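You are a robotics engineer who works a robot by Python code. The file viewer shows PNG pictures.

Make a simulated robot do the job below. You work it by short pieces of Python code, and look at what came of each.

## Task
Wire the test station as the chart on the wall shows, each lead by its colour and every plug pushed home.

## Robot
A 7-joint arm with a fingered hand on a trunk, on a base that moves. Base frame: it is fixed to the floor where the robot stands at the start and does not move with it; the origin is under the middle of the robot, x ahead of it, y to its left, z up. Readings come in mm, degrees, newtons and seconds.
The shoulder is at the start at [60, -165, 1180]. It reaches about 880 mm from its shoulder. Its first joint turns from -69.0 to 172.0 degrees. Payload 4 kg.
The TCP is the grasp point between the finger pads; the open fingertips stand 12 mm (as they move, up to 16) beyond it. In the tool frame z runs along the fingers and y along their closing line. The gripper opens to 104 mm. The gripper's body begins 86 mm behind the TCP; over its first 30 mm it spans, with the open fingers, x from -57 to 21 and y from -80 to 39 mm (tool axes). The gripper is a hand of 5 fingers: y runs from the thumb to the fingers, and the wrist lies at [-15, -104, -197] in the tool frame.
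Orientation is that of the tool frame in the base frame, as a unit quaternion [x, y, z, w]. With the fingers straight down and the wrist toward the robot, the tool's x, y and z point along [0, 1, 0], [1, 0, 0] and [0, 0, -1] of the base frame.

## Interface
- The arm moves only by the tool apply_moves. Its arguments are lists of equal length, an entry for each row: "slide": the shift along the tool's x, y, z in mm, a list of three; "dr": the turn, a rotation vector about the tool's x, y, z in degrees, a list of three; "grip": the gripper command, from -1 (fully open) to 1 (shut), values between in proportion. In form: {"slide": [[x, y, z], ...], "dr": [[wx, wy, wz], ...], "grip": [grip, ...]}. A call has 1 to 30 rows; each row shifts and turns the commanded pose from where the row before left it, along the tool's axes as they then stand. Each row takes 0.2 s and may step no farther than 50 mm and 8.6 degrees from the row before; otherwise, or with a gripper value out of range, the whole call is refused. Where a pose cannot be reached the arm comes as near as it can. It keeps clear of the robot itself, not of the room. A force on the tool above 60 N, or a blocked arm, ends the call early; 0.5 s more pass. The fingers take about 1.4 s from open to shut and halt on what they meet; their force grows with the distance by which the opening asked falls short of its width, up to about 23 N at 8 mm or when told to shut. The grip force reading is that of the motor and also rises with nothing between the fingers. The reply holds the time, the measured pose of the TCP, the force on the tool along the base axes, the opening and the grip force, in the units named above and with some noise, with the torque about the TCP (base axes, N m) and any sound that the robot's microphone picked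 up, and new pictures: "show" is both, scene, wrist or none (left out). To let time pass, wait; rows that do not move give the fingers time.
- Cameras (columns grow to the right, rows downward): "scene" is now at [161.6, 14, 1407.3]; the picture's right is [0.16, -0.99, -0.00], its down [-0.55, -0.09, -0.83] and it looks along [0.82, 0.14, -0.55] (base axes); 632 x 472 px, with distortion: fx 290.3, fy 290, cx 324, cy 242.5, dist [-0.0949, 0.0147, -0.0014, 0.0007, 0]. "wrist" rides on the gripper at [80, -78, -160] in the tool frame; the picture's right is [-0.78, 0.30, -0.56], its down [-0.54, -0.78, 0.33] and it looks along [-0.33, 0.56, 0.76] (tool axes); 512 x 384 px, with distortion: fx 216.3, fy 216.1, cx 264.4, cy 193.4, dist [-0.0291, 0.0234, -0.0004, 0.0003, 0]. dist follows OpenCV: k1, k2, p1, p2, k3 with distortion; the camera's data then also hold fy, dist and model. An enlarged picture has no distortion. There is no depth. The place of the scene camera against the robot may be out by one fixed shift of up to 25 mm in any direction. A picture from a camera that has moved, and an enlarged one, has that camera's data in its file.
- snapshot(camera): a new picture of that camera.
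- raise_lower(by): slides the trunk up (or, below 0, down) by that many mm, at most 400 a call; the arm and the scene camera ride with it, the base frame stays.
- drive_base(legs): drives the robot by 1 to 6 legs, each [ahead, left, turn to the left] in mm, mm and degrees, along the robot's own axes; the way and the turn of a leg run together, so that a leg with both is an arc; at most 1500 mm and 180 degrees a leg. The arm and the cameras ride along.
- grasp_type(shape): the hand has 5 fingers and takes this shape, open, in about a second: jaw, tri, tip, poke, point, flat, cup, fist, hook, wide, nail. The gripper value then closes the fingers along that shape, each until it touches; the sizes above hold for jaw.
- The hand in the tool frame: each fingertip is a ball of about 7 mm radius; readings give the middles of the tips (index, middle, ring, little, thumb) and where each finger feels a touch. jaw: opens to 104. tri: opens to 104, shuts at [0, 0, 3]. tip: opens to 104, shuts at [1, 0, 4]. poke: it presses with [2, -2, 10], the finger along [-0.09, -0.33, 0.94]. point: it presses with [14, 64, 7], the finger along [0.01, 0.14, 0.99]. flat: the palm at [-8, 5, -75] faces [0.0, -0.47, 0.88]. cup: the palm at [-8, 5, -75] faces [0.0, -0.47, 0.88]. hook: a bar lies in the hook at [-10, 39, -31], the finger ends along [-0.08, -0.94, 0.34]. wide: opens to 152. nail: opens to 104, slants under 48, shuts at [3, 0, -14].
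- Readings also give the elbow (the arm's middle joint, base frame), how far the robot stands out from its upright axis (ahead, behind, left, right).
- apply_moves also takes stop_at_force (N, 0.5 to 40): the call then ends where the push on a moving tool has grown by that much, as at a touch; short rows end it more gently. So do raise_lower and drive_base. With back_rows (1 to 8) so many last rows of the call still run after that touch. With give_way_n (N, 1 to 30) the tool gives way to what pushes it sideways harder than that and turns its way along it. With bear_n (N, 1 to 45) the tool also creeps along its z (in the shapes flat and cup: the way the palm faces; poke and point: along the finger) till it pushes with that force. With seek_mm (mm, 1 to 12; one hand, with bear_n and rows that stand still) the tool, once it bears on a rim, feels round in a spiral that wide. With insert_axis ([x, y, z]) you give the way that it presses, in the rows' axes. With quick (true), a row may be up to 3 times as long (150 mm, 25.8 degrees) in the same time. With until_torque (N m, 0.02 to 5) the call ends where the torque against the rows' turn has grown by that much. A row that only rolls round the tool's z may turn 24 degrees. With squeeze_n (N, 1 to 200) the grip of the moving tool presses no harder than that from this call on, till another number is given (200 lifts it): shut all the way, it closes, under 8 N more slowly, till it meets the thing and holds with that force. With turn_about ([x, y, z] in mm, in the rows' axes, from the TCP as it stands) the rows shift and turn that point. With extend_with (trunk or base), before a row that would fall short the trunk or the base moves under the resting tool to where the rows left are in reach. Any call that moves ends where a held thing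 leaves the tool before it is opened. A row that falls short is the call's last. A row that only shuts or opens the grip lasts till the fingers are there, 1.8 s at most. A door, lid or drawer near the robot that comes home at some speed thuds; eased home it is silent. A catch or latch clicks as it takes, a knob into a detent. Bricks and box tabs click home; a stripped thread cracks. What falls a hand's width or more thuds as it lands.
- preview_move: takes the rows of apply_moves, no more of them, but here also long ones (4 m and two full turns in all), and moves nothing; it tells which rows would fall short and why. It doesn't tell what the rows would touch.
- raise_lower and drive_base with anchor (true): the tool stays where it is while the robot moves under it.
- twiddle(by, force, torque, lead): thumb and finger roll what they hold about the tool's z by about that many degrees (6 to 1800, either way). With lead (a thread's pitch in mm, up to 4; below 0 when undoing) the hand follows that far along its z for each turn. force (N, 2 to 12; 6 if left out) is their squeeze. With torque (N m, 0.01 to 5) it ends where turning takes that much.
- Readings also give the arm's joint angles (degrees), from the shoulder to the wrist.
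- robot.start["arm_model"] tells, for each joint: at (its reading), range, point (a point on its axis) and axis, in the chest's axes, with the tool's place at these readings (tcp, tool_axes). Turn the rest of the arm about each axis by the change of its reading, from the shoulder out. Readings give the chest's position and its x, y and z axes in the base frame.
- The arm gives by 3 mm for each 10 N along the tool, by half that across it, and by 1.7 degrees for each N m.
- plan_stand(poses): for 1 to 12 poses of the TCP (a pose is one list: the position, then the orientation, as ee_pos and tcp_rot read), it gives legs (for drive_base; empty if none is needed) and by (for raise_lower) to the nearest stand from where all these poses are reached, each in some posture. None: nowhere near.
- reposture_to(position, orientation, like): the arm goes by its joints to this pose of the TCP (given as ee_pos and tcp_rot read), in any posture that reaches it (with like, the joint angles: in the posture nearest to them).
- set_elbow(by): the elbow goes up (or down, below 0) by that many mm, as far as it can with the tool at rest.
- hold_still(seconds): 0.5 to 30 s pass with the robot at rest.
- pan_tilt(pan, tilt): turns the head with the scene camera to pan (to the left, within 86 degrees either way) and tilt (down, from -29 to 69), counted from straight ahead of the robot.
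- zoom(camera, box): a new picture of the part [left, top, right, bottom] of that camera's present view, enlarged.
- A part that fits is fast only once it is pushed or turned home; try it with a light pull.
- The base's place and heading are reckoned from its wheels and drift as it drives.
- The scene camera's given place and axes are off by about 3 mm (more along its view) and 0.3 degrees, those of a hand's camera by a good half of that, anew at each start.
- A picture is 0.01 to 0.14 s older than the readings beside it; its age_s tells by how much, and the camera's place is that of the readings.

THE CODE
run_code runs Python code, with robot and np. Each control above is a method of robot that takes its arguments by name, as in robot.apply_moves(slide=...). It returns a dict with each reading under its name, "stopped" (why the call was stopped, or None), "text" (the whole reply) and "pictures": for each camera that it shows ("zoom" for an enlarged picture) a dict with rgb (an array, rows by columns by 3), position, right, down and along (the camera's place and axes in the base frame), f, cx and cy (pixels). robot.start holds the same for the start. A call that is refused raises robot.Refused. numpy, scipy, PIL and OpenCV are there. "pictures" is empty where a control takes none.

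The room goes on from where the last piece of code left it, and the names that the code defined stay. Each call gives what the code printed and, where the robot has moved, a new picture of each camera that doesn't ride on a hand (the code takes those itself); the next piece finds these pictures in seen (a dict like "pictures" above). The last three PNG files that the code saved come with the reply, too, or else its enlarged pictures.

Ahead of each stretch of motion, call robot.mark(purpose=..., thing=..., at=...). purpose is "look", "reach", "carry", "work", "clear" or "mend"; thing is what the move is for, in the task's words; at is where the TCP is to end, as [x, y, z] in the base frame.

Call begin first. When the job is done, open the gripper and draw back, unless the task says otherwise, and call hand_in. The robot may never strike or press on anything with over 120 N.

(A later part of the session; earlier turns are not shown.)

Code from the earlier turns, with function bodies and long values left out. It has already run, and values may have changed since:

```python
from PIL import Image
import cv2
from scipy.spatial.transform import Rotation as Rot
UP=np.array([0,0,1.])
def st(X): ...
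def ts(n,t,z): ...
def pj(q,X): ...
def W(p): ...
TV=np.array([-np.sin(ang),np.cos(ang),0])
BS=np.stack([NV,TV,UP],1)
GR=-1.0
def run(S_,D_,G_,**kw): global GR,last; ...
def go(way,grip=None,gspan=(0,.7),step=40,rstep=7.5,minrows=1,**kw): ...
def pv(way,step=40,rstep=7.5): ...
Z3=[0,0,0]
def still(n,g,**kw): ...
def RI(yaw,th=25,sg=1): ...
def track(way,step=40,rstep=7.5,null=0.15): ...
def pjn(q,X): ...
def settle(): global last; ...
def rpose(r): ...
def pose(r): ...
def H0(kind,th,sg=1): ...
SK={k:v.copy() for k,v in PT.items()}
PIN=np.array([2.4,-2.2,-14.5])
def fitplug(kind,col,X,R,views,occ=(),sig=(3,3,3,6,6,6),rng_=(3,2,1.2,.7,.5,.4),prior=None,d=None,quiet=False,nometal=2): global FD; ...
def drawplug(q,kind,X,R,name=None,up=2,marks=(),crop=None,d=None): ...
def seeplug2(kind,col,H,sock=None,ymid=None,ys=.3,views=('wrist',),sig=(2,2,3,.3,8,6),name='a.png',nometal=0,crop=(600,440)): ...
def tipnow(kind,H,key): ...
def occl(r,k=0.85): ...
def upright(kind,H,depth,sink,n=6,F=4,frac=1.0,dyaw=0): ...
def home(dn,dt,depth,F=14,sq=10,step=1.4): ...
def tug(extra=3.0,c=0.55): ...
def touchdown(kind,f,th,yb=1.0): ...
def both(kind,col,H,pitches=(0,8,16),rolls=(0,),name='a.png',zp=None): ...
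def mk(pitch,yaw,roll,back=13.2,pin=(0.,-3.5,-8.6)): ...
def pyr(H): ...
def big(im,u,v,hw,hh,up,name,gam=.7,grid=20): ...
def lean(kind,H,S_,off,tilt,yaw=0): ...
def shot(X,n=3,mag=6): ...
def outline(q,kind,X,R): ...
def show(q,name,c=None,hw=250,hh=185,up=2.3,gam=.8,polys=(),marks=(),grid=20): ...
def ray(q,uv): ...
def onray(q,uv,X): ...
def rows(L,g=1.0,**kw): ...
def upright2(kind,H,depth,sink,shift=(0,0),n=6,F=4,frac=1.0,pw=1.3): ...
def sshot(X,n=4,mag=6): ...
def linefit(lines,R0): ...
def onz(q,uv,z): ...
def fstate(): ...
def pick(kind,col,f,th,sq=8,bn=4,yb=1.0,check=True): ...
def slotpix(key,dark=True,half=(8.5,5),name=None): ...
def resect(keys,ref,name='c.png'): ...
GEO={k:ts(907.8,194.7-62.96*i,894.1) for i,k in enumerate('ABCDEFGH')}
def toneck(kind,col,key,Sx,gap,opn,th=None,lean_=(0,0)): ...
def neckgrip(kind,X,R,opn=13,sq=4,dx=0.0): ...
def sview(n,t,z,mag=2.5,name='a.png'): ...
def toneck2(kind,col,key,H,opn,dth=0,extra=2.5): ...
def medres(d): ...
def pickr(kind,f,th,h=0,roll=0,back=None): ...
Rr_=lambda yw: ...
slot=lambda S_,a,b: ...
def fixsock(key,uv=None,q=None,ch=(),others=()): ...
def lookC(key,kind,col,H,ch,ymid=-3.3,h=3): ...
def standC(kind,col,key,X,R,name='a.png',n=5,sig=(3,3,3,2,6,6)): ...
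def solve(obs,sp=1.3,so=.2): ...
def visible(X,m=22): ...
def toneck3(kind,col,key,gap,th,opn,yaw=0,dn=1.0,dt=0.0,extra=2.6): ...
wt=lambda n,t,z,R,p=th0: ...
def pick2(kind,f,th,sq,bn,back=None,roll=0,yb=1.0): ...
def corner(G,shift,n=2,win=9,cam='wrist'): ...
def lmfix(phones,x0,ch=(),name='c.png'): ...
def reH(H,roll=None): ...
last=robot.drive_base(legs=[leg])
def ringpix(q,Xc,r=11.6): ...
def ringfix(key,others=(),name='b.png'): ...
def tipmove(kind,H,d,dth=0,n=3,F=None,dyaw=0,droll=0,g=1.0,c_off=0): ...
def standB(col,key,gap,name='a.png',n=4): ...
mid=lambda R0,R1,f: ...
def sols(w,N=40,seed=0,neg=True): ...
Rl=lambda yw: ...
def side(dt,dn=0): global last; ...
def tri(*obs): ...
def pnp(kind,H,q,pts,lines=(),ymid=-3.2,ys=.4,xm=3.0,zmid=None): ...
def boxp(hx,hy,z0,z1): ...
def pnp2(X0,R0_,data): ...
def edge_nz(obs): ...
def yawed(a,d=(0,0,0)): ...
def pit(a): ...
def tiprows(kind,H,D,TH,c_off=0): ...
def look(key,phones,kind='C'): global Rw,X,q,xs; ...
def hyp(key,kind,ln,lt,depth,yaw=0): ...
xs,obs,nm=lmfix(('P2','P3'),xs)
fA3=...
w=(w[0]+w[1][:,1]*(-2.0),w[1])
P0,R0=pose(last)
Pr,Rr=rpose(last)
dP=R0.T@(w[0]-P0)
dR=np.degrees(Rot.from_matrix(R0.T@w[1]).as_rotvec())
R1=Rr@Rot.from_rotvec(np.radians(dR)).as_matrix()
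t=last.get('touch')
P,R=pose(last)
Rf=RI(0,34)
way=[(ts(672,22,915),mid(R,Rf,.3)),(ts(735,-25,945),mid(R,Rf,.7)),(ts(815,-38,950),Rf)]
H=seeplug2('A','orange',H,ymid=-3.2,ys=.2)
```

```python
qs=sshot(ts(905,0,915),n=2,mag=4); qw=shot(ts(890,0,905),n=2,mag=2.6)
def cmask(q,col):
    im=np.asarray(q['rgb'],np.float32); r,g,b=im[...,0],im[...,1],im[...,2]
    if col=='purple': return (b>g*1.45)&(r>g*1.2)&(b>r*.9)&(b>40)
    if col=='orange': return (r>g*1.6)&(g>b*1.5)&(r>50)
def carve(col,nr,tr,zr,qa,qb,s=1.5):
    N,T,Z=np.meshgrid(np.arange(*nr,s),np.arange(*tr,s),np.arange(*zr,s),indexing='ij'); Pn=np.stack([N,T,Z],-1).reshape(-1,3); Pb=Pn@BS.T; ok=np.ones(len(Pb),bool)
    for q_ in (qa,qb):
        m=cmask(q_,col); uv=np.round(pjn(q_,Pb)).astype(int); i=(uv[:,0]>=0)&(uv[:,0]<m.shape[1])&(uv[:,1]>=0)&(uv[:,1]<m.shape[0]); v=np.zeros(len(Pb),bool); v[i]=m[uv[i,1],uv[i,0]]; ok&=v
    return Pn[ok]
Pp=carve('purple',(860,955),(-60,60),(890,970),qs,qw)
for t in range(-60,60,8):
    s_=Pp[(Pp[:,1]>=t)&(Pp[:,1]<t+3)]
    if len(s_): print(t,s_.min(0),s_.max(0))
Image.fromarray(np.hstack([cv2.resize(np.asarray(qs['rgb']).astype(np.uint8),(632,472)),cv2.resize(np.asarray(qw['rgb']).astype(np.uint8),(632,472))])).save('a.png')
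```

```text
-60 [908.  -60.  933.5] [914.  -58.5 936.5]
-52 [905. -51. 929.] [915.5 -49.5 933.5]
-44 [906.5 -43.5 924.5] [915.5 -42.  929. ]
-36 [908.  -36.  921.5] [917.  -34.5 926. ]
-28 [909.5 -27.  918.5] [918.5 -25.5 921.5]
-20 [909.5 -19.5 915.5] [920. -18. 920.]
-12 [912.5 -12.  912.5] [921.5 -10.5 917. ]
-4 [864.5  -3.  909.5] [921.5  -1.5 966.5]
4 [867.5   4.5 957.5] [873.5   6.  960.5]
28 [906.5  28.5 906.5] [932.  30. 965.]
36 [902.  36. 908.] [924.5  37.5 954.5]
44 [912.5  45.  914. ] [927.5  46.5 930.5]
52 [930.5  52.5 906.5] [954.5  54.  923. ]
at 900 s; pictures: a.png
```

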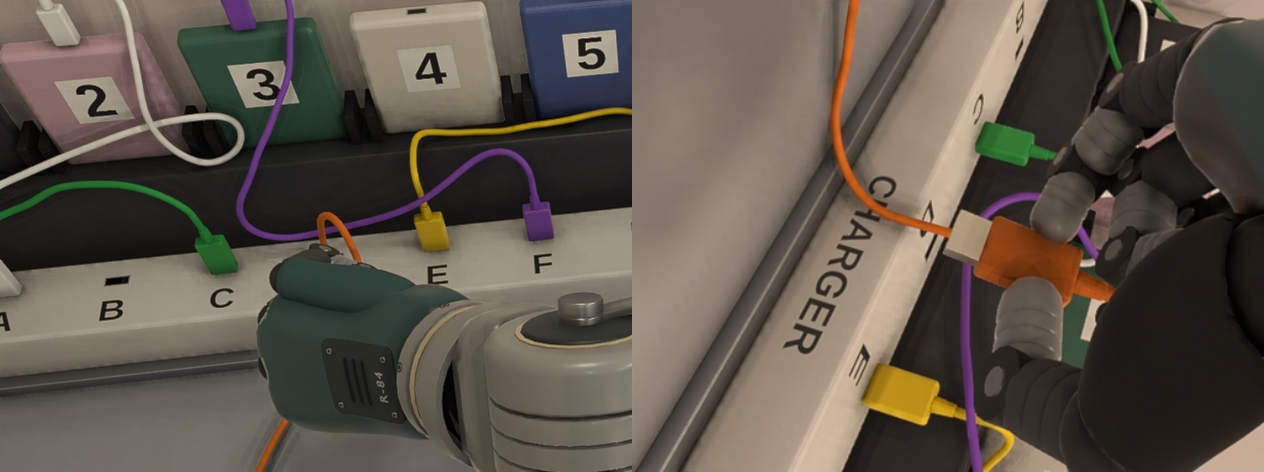

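```python
w1=lean('A',H,SK['D'],(-48,-30,26),13); w2=lean('A',H,SK['D'],(-20,-4,12),11); w3=lean('A',H,SK['D'],(-8,0,6),10)
way=[w1,w2,w3]; pv(way)
robot.mark(purpose='carry',thing='orange lead big plug to charger D',at=w3[0].tolist())
go(way,step=13,rstep=4); settle(); fstate()
H=seeplug2('A','orange',H,SK['D'],ymid=-3.2,ys=.2); print(H[0],pyr(H))
sview(890,0,920,3,'b.png'); show(shot(SK['D']+UP*10,n=1,mag=2.2),'c.png',grid=0)
```

```text
4 rows: every row is in reach
fingertips at the last pose, as now bent (base frame): [[864.0, 272.0, 926.0], [841.0, 248.0, 955.0], [844.0, 246.0, 974.0], [844.0, 245.0, 986.0], [871.0, 246.0, 927.0]]
t 902.8 tcp [920.1   8.5 921. ] F [-0.3  0.2  0.1] w 11.9 ff 3.2 q [52, 32, -77, 104, -1, -44, -5] stopped None
   | touch: [[3.0, 8.4, -11.9], -, -, -, [3.7, -8.2, -13.4]]
   | joints allow a turn about the tool's z of: [110.0, -220.0]
   rows 10 err [1.  2.4 0.1] [-0.3 -0.1  0.1]
['mean force: [0.07, 0.06, -0.43]'] touch [[3.7, 8.1, -12.7], [2.5, -7.7, -13.9]] tips [4.4, 13.1, -14.2] [2.7, -14.0, -14.8] w 11.9 ff 3.1
fit d [-0.  -0.1  0.  -0.2 -0.2 -0.2] n 137 med 0.49 px
in tool [17.4 -3.4 -6.6] at pinch [  3.1  -3.2 -11.6] axis [54.1 -0.6 18.9] tip in tool [25.8 -3.5 -3.6] | tip [904.5   5.1 900.4] axis n,t deg [-9.8 -0.5] ('tip-socket', array([-6.7,  2.2,  6.3]))
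[17.4 -3.4 -6.6] [19.3 -0.6 -0.2]
at 903 s; pictures: scene, a.png, b.png, c.png
```

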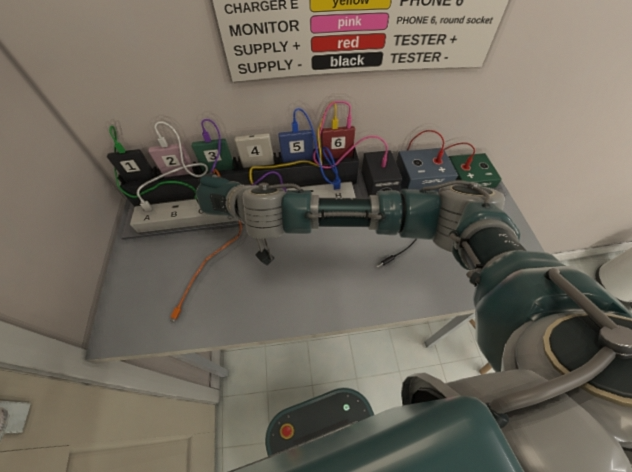

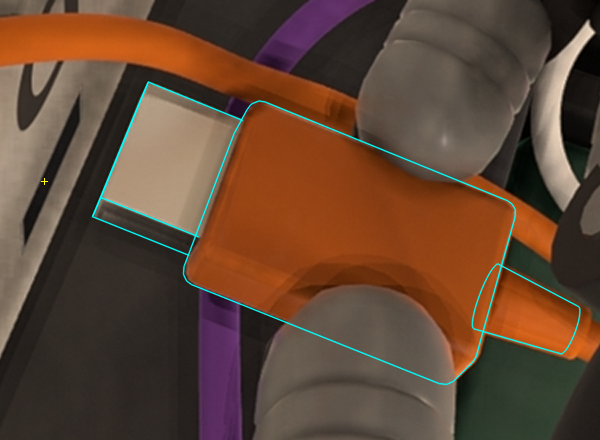

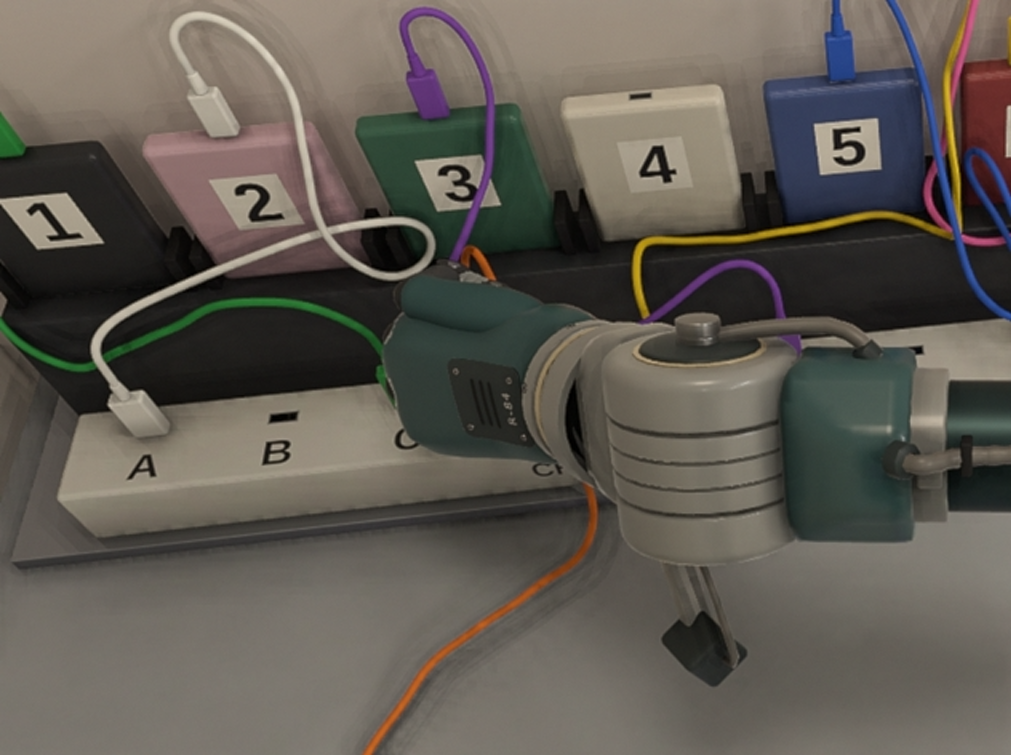

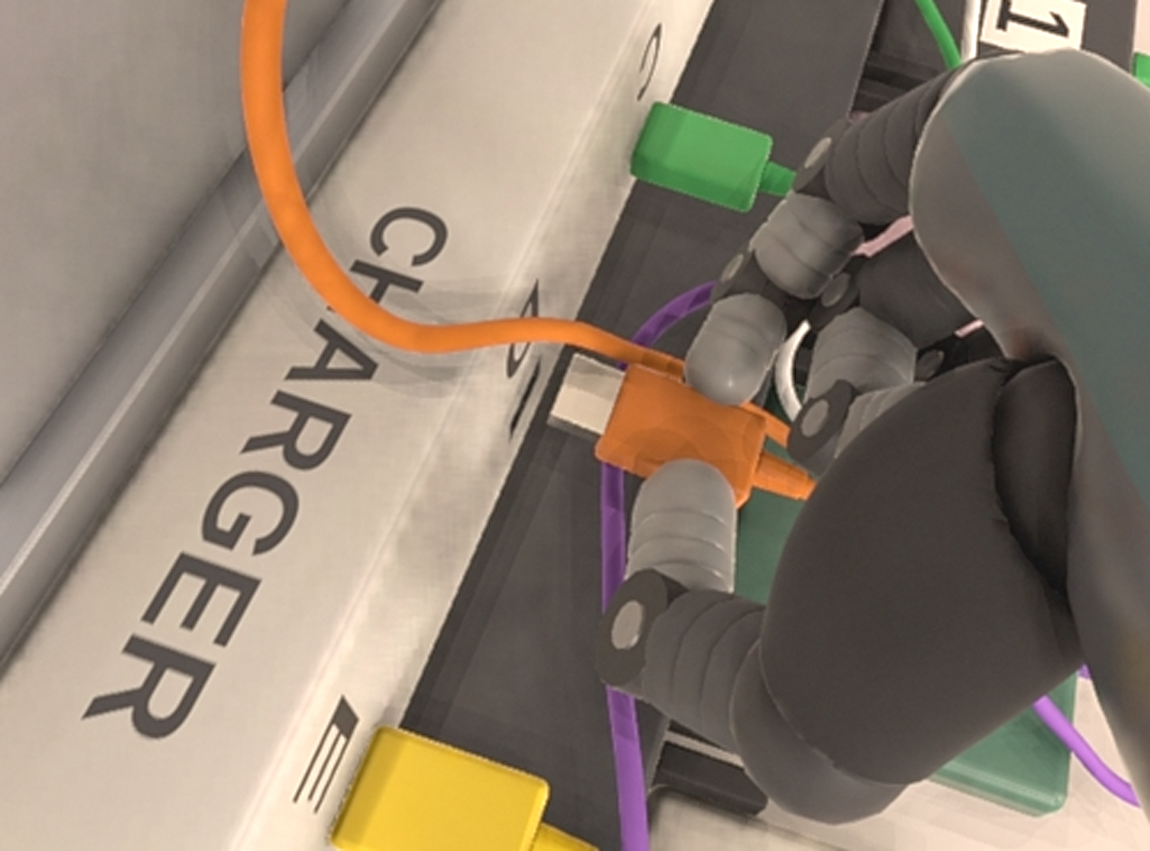

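```python
def chfix(key,plugs,x0,slots=()):
    obs=[];ims=[]
    for k in (key,)+tuple(slots):
        SK[k]=GEO[k]+x0; o=slotpix(k); obs.append((o[0],o[1],GEO[k])); ims.append(o[2])
    for k,col in plugs:
        S_=GEO[k]+x0; qq=shot(S_+UP*12,n=2); R_=np.stack([-UP,TV,np.cross(-UP,TV)],1)
        X_,R_=fitplug('A',col,S_+UP*.3,R_,[qq],occl(last),sig=(2,2,2,.5,.7,.7),nometal=99,rng_=(3,2,1.2,.7,.5,.4))
        obs.append((qq,pj(qq,X_),GEO[k]+UP*.3)); ims.append(cv2.resize(drawplug(qq,'A',X_,R_,up=1.2,crop=(400,400)),(360,360)))
    rays=[ray(o[0],o[1]) for o in obs]; Ms=[np.eye(3)-np.outer(d,d) for c,d in rays]; bs=[M@(c-o[2]) for M,(c,d),o in zip(Ms,rays,obs)]
    x=np.linalg.solve(sum(Ms)+np.eye(3)*.002,sum(bs)+.002*x0); print('shift',st(x),'res',[st(M@x-b).round(2).tolist() for M,b in zip(Ms,bs)])
    SK[key]=onray(obs[0][0],obs[0][1],GEO[key]+x); Image.fromarray(np.hstack(ims)).save('c.png'); return x
xs=chfix('D',[('C','green'),('E','yellow')],xs); print(st(SK['D'])); tipnow('A',H,'D')
x2,obs,nm=lmfix(('P1','P2','P3','P4','P5'),xs,ch=(),name='b.png')
```

```text
fit d [-0.6  1.2  0.6 -0.   0.5  0.2] n 107 med 0.27 px
fit d [-0.4  1.9  1.  -0.   0.  -0.5] n 114 med 0.15 px
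shift [ 0.3  0.8 -0.1] res [[-0.05, 0.06, -0.12], [0.02, -0.02, 0.01], [0.03, -0.04, 0.11]]
[912.3   4.7 894.1]
tip-socket [-7.7  0.4  6.3] axis [-9.8 -0.5]
shift [-0.1  0.5 -0.1] {"('P2', 0)": 2.36, "('P2', 1)": 0.12, "('P2', 2)": 1.96, "('P2', 3)": 0.07, "('P3', 0)": 3.73, "('P3', 1)": 0.22, "('P3', 2)": 4.31, "('P3', 3)": 3.95, "('P4', 0)": 0.28, "('P4', 3)": 0.3}
at 903 s; pictures: c.png, b.png
```

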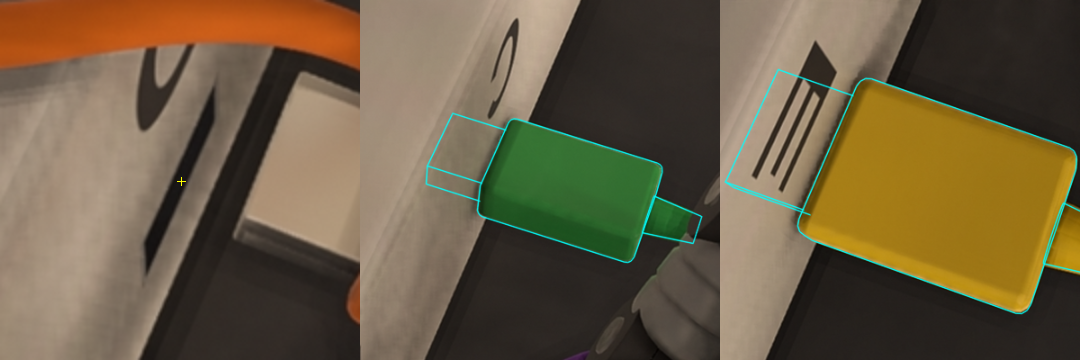

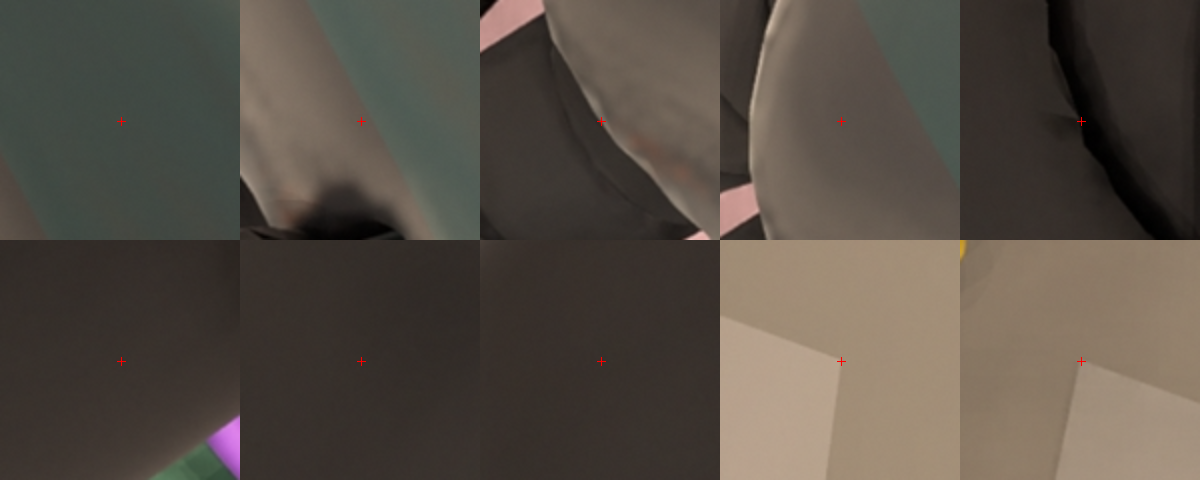

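```python
tipmove('A',H,[(3,-.2,-1.2),(5.5,-.4,-2.3),(7.1,-.4,-3.2)],dth=4); settle(); fstate()
xs=chfix('D',[('C','green'),('E','yellow')],xs)
H=seeplug2('A','orange',H,SK['D'],ymid=-3.2,ys=.2); print(H[0],pyr(H))
P0,R0=pose(last); X=P0+R0@H[0]; Rw=R0@H[1]; q=shot(SK['D']+UP*6,n=4)
drawplug(q,'A',X,Rw,'b.png',up=3,crop=(1140,880),marks=[SK['D']])
```

```text
t 904.3 tcp [928.1   8.  918.2] F [ 0.   0.  -0.1] w 11.9 ff 3.7 q [54, 32, -78, 102, 6, -43, -6] stopped None
   | touch: [[2.6, 8.1, -11.9], -, -, -, [3.5, -7.3, -14.0]]
   | joints allow a turn about the tool's z of: [110.0, -220.0]
['mean force: [-0.02, -0.06, -0.26]'] touch [[2.7, 6.9, -12.3], [3.3, -7.5, -14.2]] tips [4.4, 13.1, -14.2] [2.7, -14.0, -14.8] w 11.9 ff 3.5
fit d [-1.1 -0.6 -0.7 -0.1  0.6  0.1] n 102 med 0.27 px
fit d [-1.1 -0.2 -1.  -0.1  0.1 -0.5] n 113 med 0.37 px
shift [0.  0.8 1. ] res [[0.03, -0.25, -0.36], [-0.07, 0.12, 0.13], [0.05, 0.12, 0.23]]
fit d [-0.1  0.1  0.1 -0.1 -0.4  0.2] n 121 med 0.39 px
in tool [17.3 -3.3 -6.5] at pinch [  3.   -3.2 -11.6] axis [53.9 -0.4 19.4] tip in tool [25.7 -3.4 -3.5] | tip [911.2   4.6 898.5] axis n,t deg [-13.2  -0.2] ('tip-socket', array([-0.8, -0.4,  3.1]))
[17.3 -3.3 -6.5] [19.8 -0.4 -0.3]
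at 905 s; pictures: scene, c.png, a.png, b.png
```

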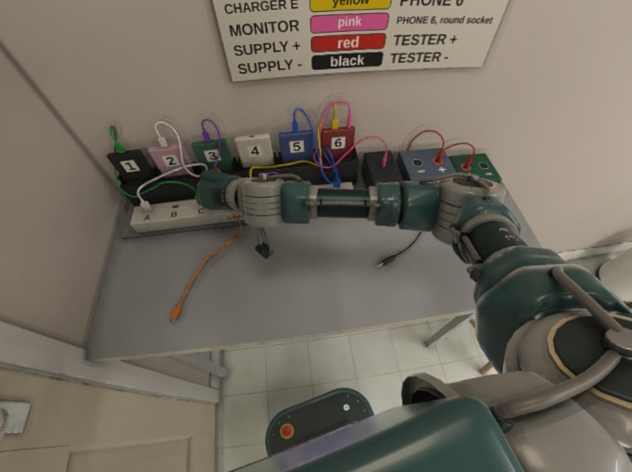

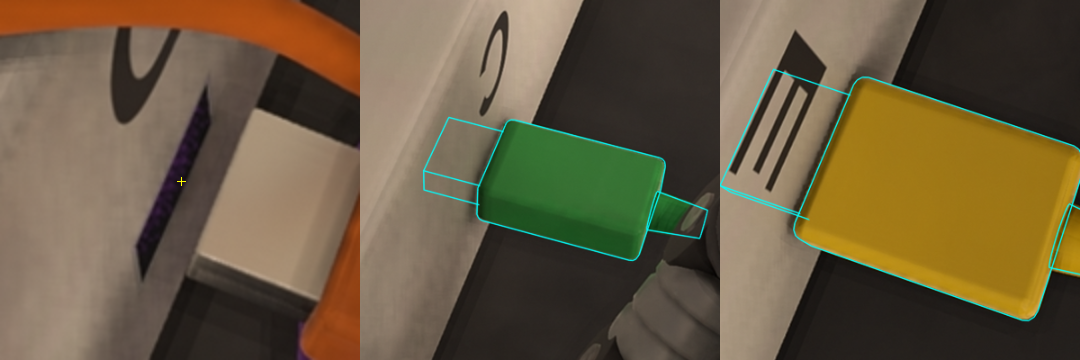

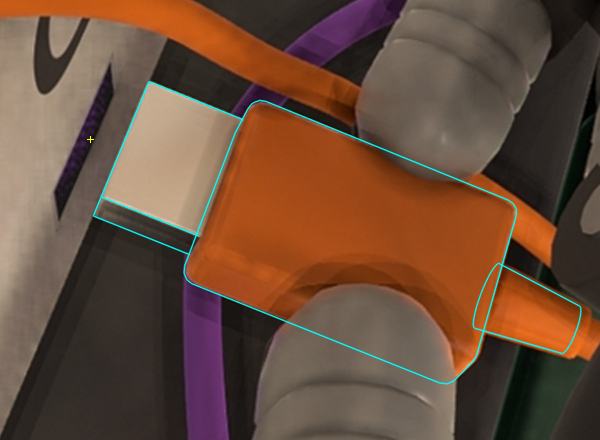

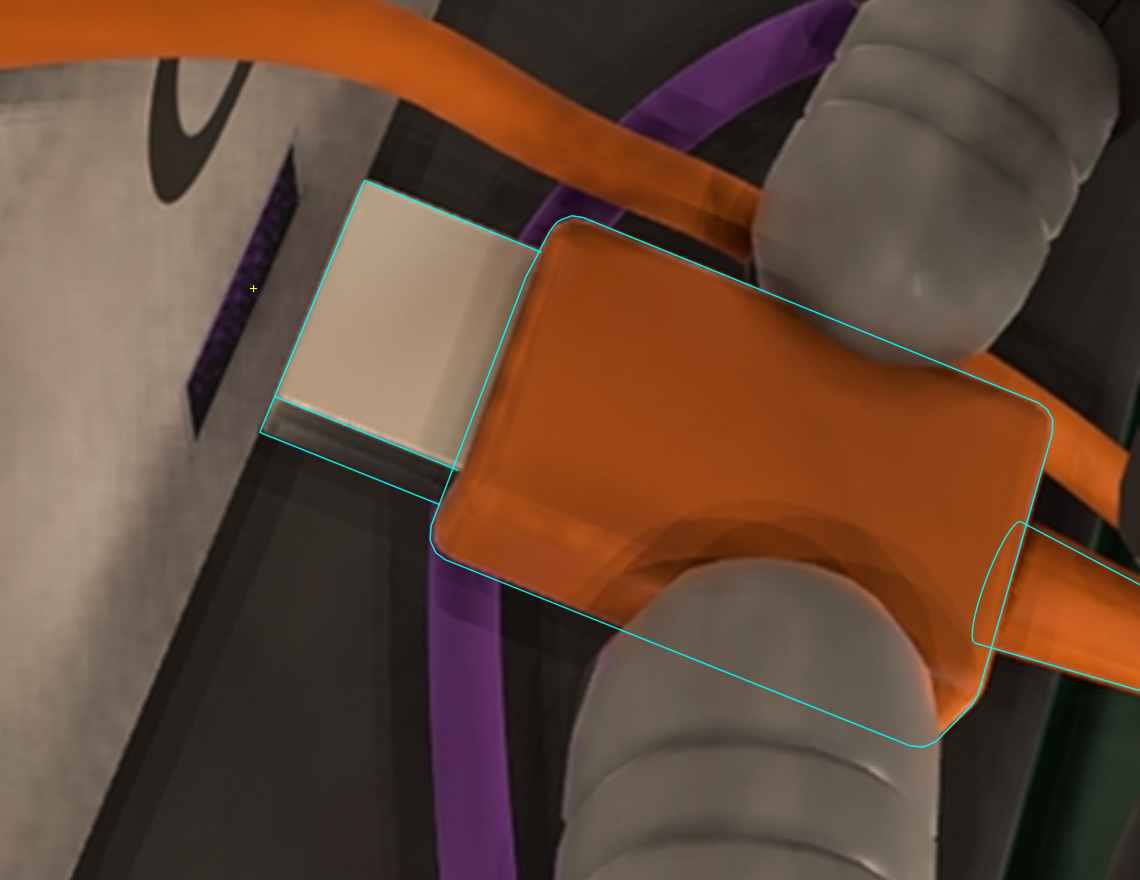

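```python
u0=pj(q,SK['D']); cs=np.array([(293,145),(299,200),(196,438),(187,388)],float); uvs=u0+(cs-[253,288])/3
Sg=GEO['D']+xs; Sd=onray(q,uvs.mean(0),Sg); print(st(Sd-Sg))
for uv in uvs:
    c,d=ray(q,uv); Xc=c+d*(Sd[2]-c[2])/d[2]; print(st(Xc-Sd))
SK['D']=Sd; tipnow('A',H,'D')
```

```text
[ 0.  -0.1  0. ]
[-2.5  6.8  0. ]
[2.7 6.8 0. ]
[ 2.5 -6.5  0. ]
[-2.6 -6.5  0. ]
tip-socket [-0.8 -0.   3.4] axis [-13.2  -0.2]
at 905 s; pictures: none, as the robot has not moved
```

```python
robot.mark(purpose='work',thing='orange lead big plug into charger D',at=(pose(last)[0]-UP*5).tolist())
tipmove('A',H,[(.5,0,-1.3),(.6,0,-2.4),(.6,0,-3.2),(.6,0,-3.8),(.6,0,-4.3)],F=1.8); settle(); fstate()
def chfix2(key,plugs,x0):
    obs=[]
    for k,col in plugs:
        S_=GEO[k]+x0; qq=shot(S_+UP*12,n=2); R_=np.stack([-UP,TV,np.cross(-UP,TV)],1)
        X_,R_=fitplug('A',col,S_+UP*.3,R_,[qq],occl(last),sig=(2,2,2,.5,.7,.7),nometal=99,rng_=(3,2,1.2,.7,.5,.4)); obs.append((qq,pj(qq,X_),GEO[k]+UP*.3))
    rays=[ray(o[0],o[1]) for o in obs]; Ms=[np.eye(3)-np.outer(d,d) for c,d in rays]; bs=[M@(c-o[2]) for M,(c,d),o in zip(Ms,rays,obs)]
    x=np.linalg.solve(sum(Ms)+np.eye(3)*.002,sum(bs)+.002*x0); print('shift',st(x)); SK[key]=GEO[key]+x-UP*.15; return x
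def lookA(key='D'):
    global xs,H,q,X,Rw
    xs=chfix2(key,[('C','green'),('E','yellow')],xs)
    H=seeplug2('A','orange',H,SK[key],ymid=-3.2,ys=.2,nometal=99,name='c.png'); print(H[0],pyr(H))
    P0,R0=pose(last); X=P0+R0@H[0]; Rw=R0@H[1]; q=shot(SK[key]+UP*6,n=4)
    drawplug(q,'A',X,Rw,'b.png',up=3,crop=(1140,880),marks=[SK[key]]); show(q,'a.png',c=pj(q,SK[key]+UP*2),hw=100,hh=80,up=5,grid=20)
lookA()
```

```text
t 906.1 tcp [928.8   6.4 913.5] F [ 0.4 -0.   0.4] w 11.9 ff 2.5 q [54, 32, -78, 101, 6, -43, -6] stopped None
   | touch: [[2.1, 8.2, -11.7], -, -, -, [1.8, -8.2, -14.9]]
   | joints allow a turn about the tool's z of: [110.0, -220.0]
['mean force: [-0.26, 0.18, 1.25]'] touch [[2.0, 8.2, -11.8], [2.1, -8.0, -14.0]] tips [4.4, 13.1, -14.2] [2.7, -14.0, -14.8] w 11.9 ff 3.6
fit d [ 0.7 -1.4 -0.3 -0.3  0.2  0.7] n 91 med 0.29 px
fit d [ 0.6 -1.3 -0.6 -0.  -0.  -0.5] n 116 med 0.29 px
shift [-0.1 -0.4  0.3]
fit d [-0.1  0.3 -0.7  0.1  3.4  1.1] n 69 med 0.38 px
in tool [17.4 -3.  -7.2] at pinch [  2.1  -3.2 -11.7] axis [55.   0.7 16.1] tip in tool [25.9 -2.9 -4.7] | tip [910.7   3.5 894.2] axis n,t deg [-16.6   0.9] ('tip-socket', array([-1.2,  0. , -0.1]))
[17.4 -3.  -7.2] [16.3  0.7 -0.3]
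at 907 s; pictures: scene, c.png, b.png, a.png
```

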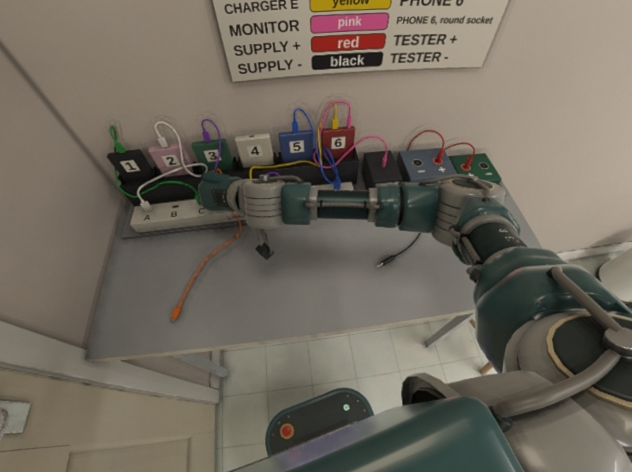

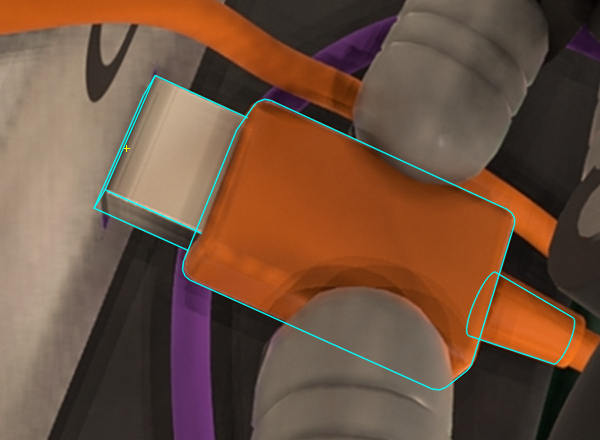

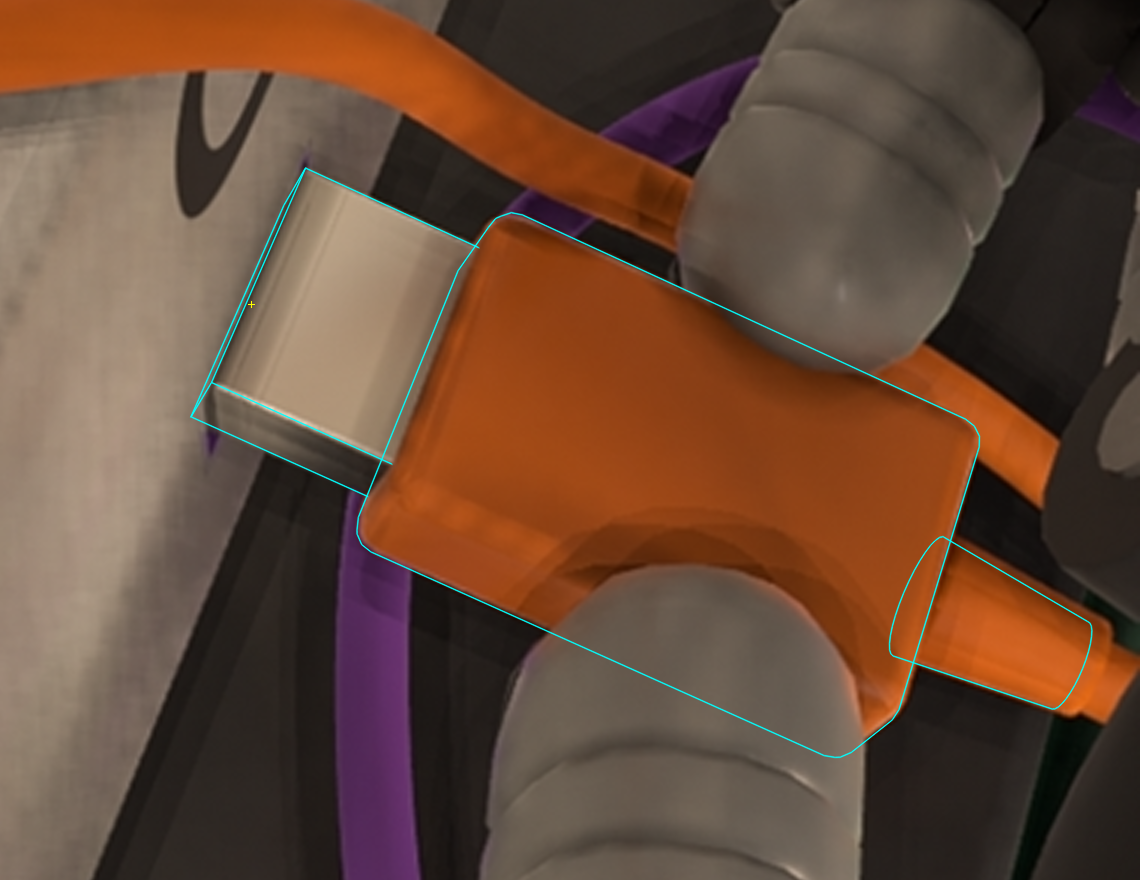

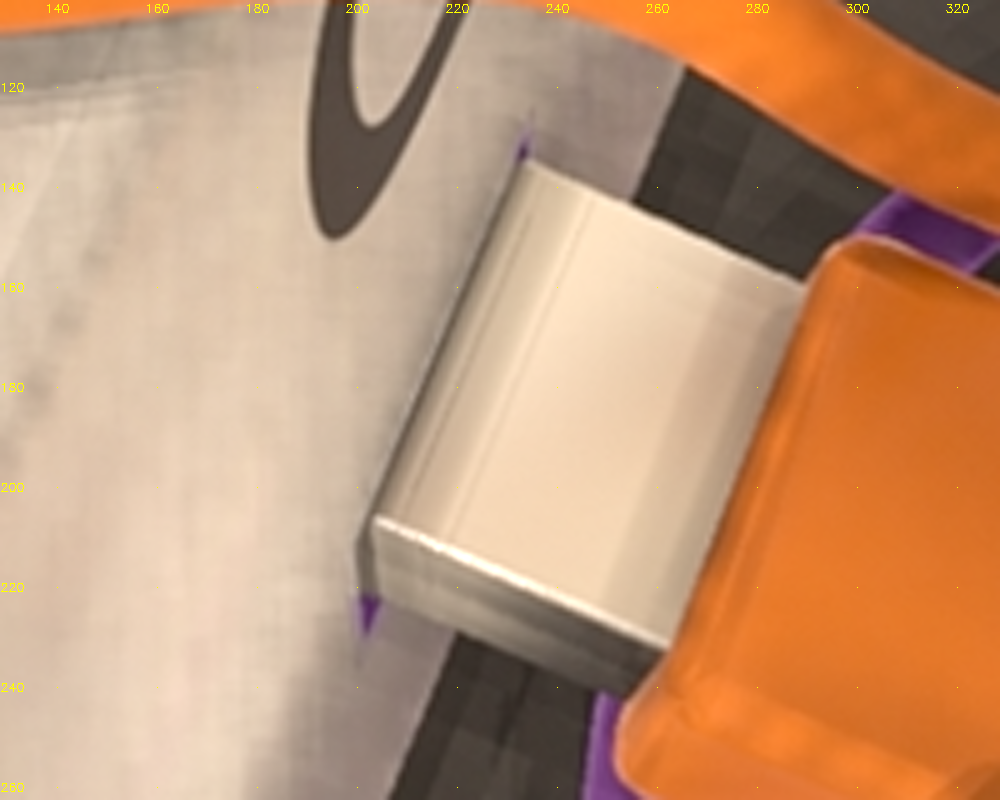

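```python
tipmove('A',H,[(.6,0,.35),(1.1,0,.35),(1.1,0,-.1),(1.0,0,-.6)],dth=-5,F=1.8); settle(); fstate()
lookA()
```

```text
t 907.8 tcp [928.    5.1 913.8] F [-0.6 -0.   1.8] w 11.9 ff 3.2 q [50, 32, -76, 102, -3, -42, -5] stopped None
   | touch: [[2.4, 6.4, -11.9], -, -, -, [2.2, -9.2, -14.4]]
   | joints allow a turn about the tool's z of: [110.0, -220.0]
['mean force: [-0.25, -0.28, 0.87]'] touch [[2.7, 7.2, -12.1], [1.8, -8.3, -14.2]] tips [4.4, 13.1, -14.2] [2.7, -14.0, -14.8] w 11.9 ff 3.3
fit d [ 0.9 -1.5 -0.5 -0.4  0.1  1. ] n 91 med 0.29 px
fit d [ 0.9 -1.4 -1.1 -0.1  0.3 -0.4] n 116 med 0.31 px
shift [-0.5 -1.8 -0.6]
fit d [ 0.1 -0.  -0.3  0.   0.2 -0.1] n 70 med 0.51 px
in tool [17.6 -3.  -7.5] at pinch [  2.2  -3.2 -12. ] axis [55.   0.5 15.9] tip in tool [26.2 -3.  -5. ] | tip [911.3   2.5 893. ] axis n,t deg [-11.8   1.2] ('tip-socket', array([-0.1,  0.3, -0.3]))
[17.6 -3.  -7.5] [16.1  0.5 -0.3]
at 908 s; pictures: scene, c.png, b.png, a.png
```

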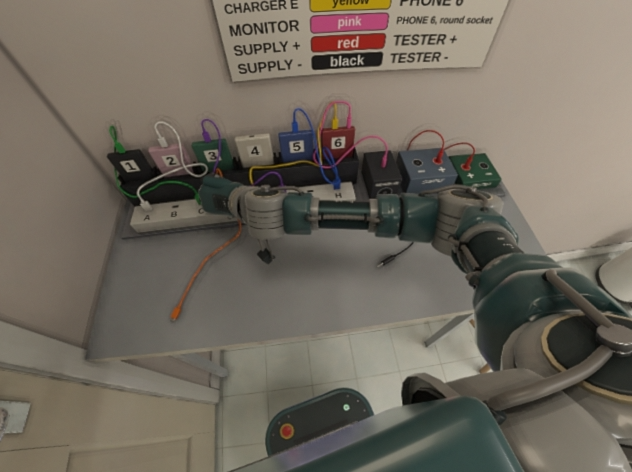

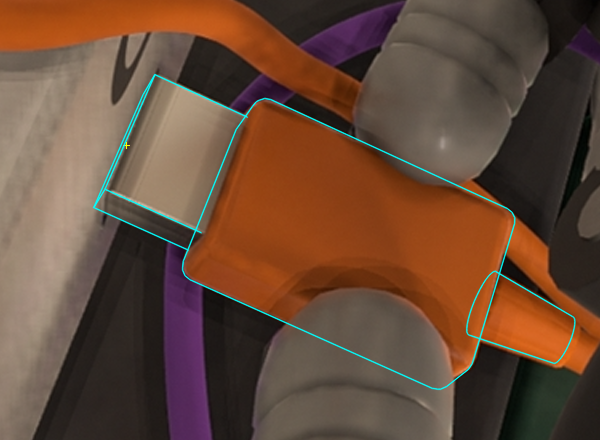

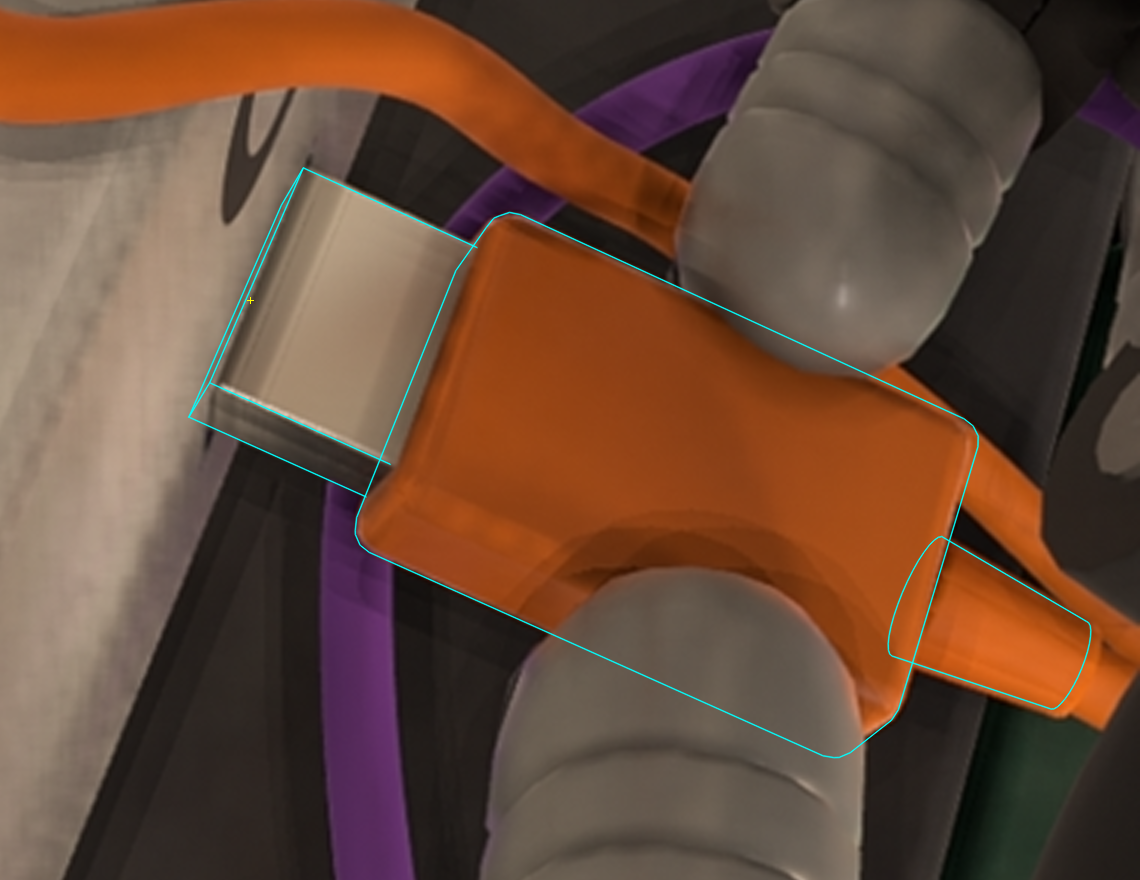

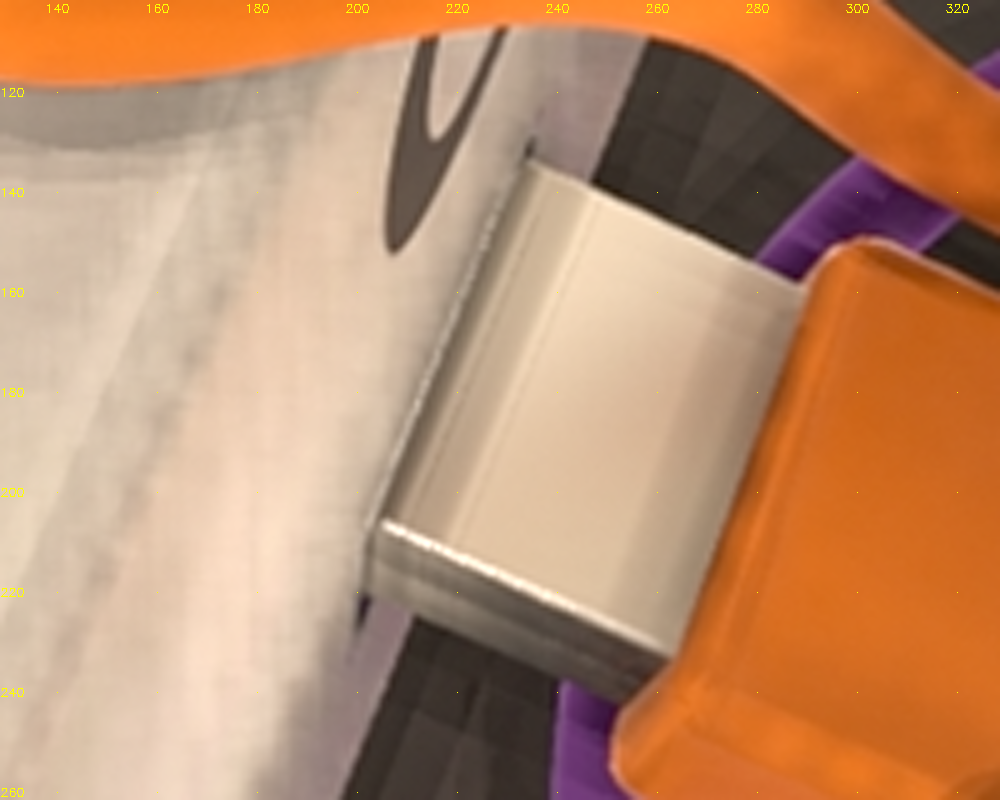

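```python
tipmove('A',H,[(0,0,-.2),(0,-.1,-.5),(0,-.1,-.8),(0,-.2,-1.2),(0,-.2,-1.6)],dth=-11,F=2.2); settle(); fstate()
lookA()
```

```text
t 909.8 tcp [922.3   6.4 914.9] F [0.5 0.5 1.7] w 11.0 ff 3.1 q [43, 30, -74, 102, -22, -41, -2] stopped None
   | touch: [[1.5, 6.7, -9.8], -, -, -, [1.4, -9.4, -12.0]]
   | joints allow a turn about the tool's z of: [120.0, -220.0]
['mean force: [-0.3, 0.75, 2.5]'] touch [[1.8, 6.9, -11.2], [1.4, -9.0, -13.6]] tips [3.6, 11.9, -12.2] [3.4, -14.6, -15.0] w 11.0 ff 5.8
fit d [ 0.2  0.7 -1.4 -0.1  0.4  0.4] n 73 med 0.18 px
fit d [-0.   1.5 -0.8  0.2  0.  -0.5] n 103 med 0.28 px
shift [-1.  -0.2 -0.6]
fit d [-0.6  0.3  0.9  0.   1.1  1.2] n 71 med 0.39 px
in tool [16.7 -2.7 -6.8] at pinch [  1.6  -3.2 -10.9] axis [55.3  1.7 14.9] tip in tool [25.3 -2.5 -4.5] | tip [910.7   3.9 892.2] axis n,t deg [-2.2  2. ] ('tip-socket', array([-0.2,  0.1, -1.1]))
[16.7 -2.7 -6.8] [15.   1.7 -0.3]
at 910 s; pictures: scene, c.png, b.png, a.png
```

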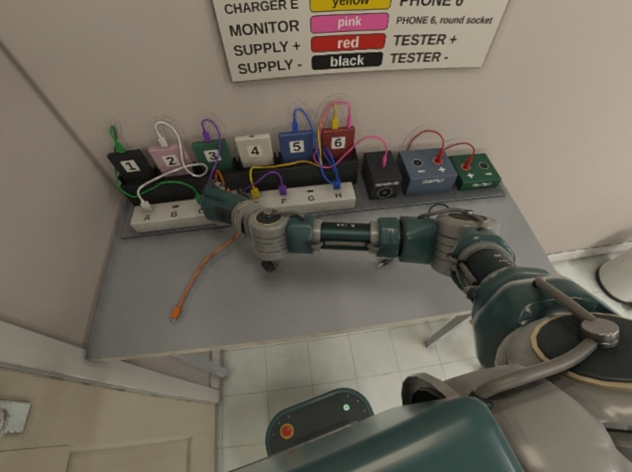

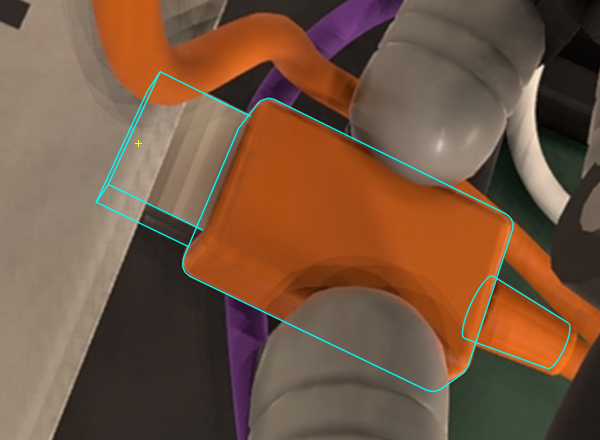

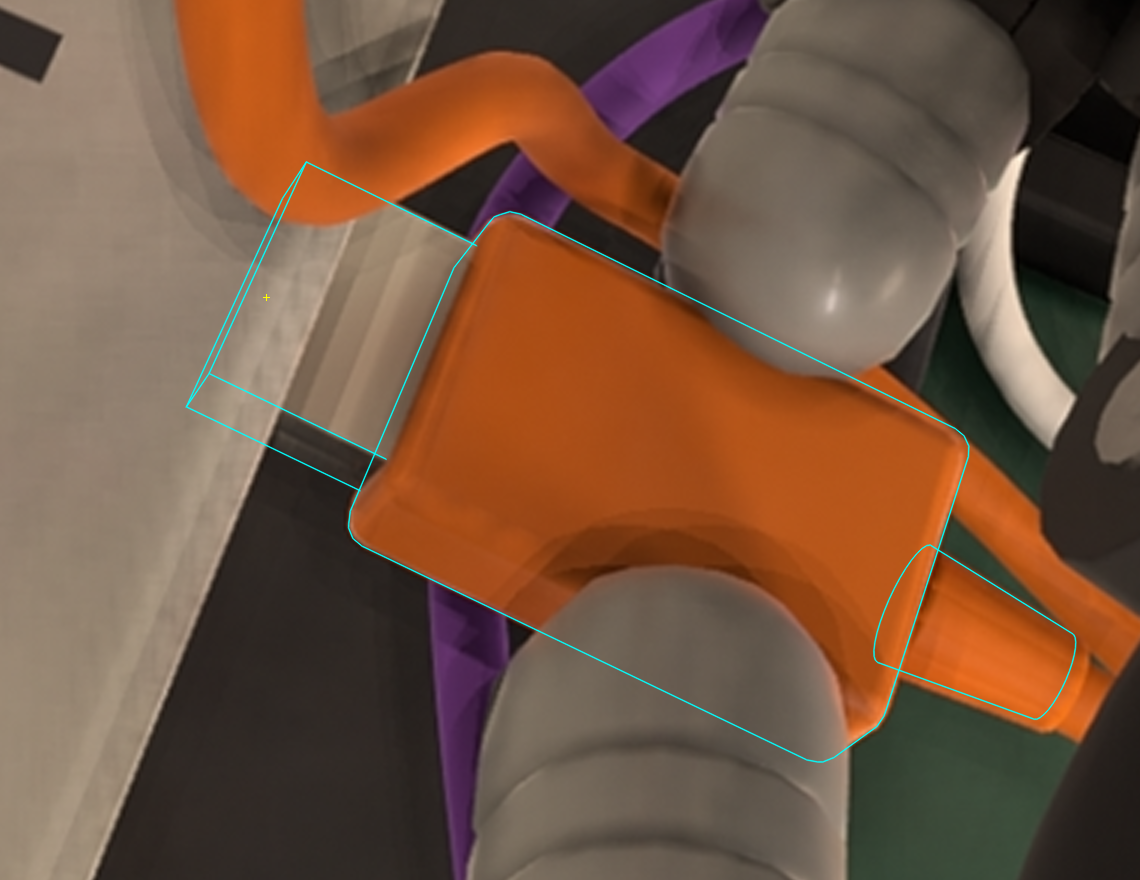

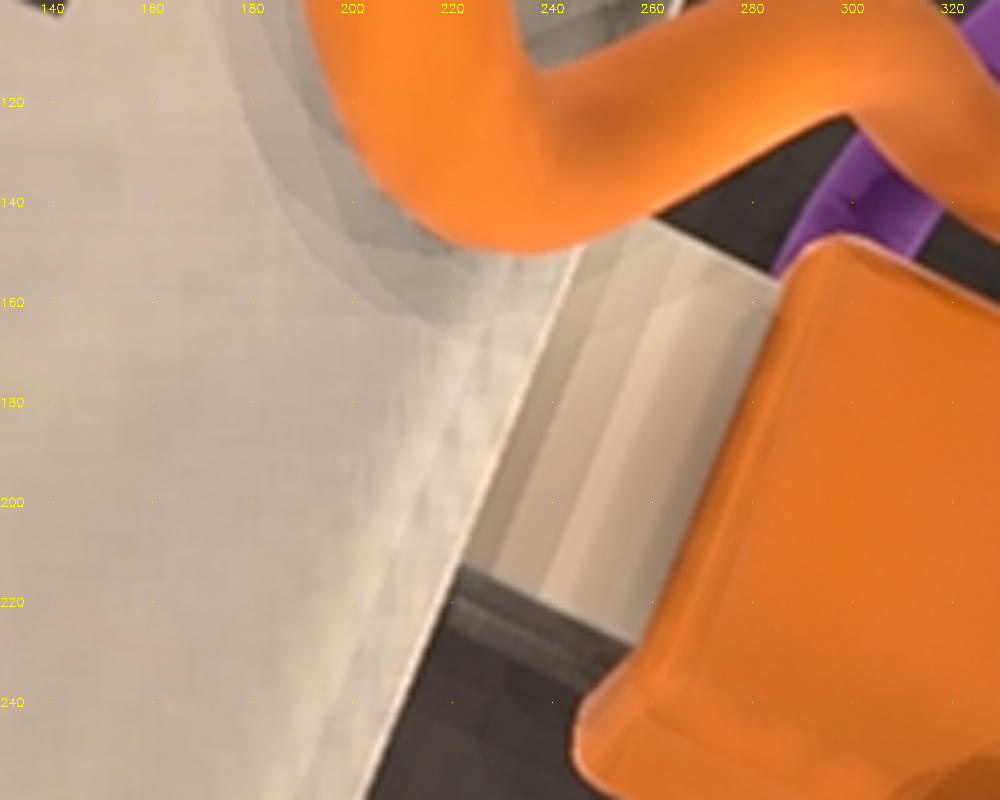

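```python
rows([(-.7,.4,-.4),(-.7,.3,-.5),(0,0,-.5)],stop_at_force=1.8); settle(); fstate()
lookA()
```

```text
t 911.2 tcp [922.2   6.1 915.3] F [-0.   0.2  2.9] w 9.8 ff 7.0 q [43, 30, -74, 102, -22, -41, -2] stopped None
   | touch: [[1.9, 6.8, -10.0], -, -, -, [1.4, -8.1, -11.3]]
   | joints allow a turn about the tool's z of: [120.0, -220.0]
['mean force: [-0.26, 0.08, 3.45]'] touch [[0.7, 6.9, -9.8], [0.6, -9.2, -11.7]] tips [3.6, 11.9, -12.2] [2.9, -14.2, -15.1] w 9.7 ff 6.8
fit d [ 1.5 -2.1 -0.5 -0.2  0.3  0.5] n 65 med 0.18 px
fit d [-1.  -1.3  0.4  0.1  0.1 -0.5] n 102 med 0.28 px
shift [-0.7 -1.6 -0.9]
fit d [-0.4 -0.7  1.   0.  -0.  -2.5] n 70 med 0.24 px
in tool [16.1 -3.4 -5.9] at pinch [  0.7  -3.2 -10.1] axis [55.3 -0.8 14.9] tip in tool [24.7 -3.5 -3.6] | tip [911.4   2.7 892.7] axis n,t deg [-2.2 -0.4] ('tip-socket', array([ 0.2,  0.3, -0.4]))
[16.1 -3.4 -5.9] [15.1 -0.8 -0.2]
at 912 s; pictures: scene, c.png, b.png, a.png
```

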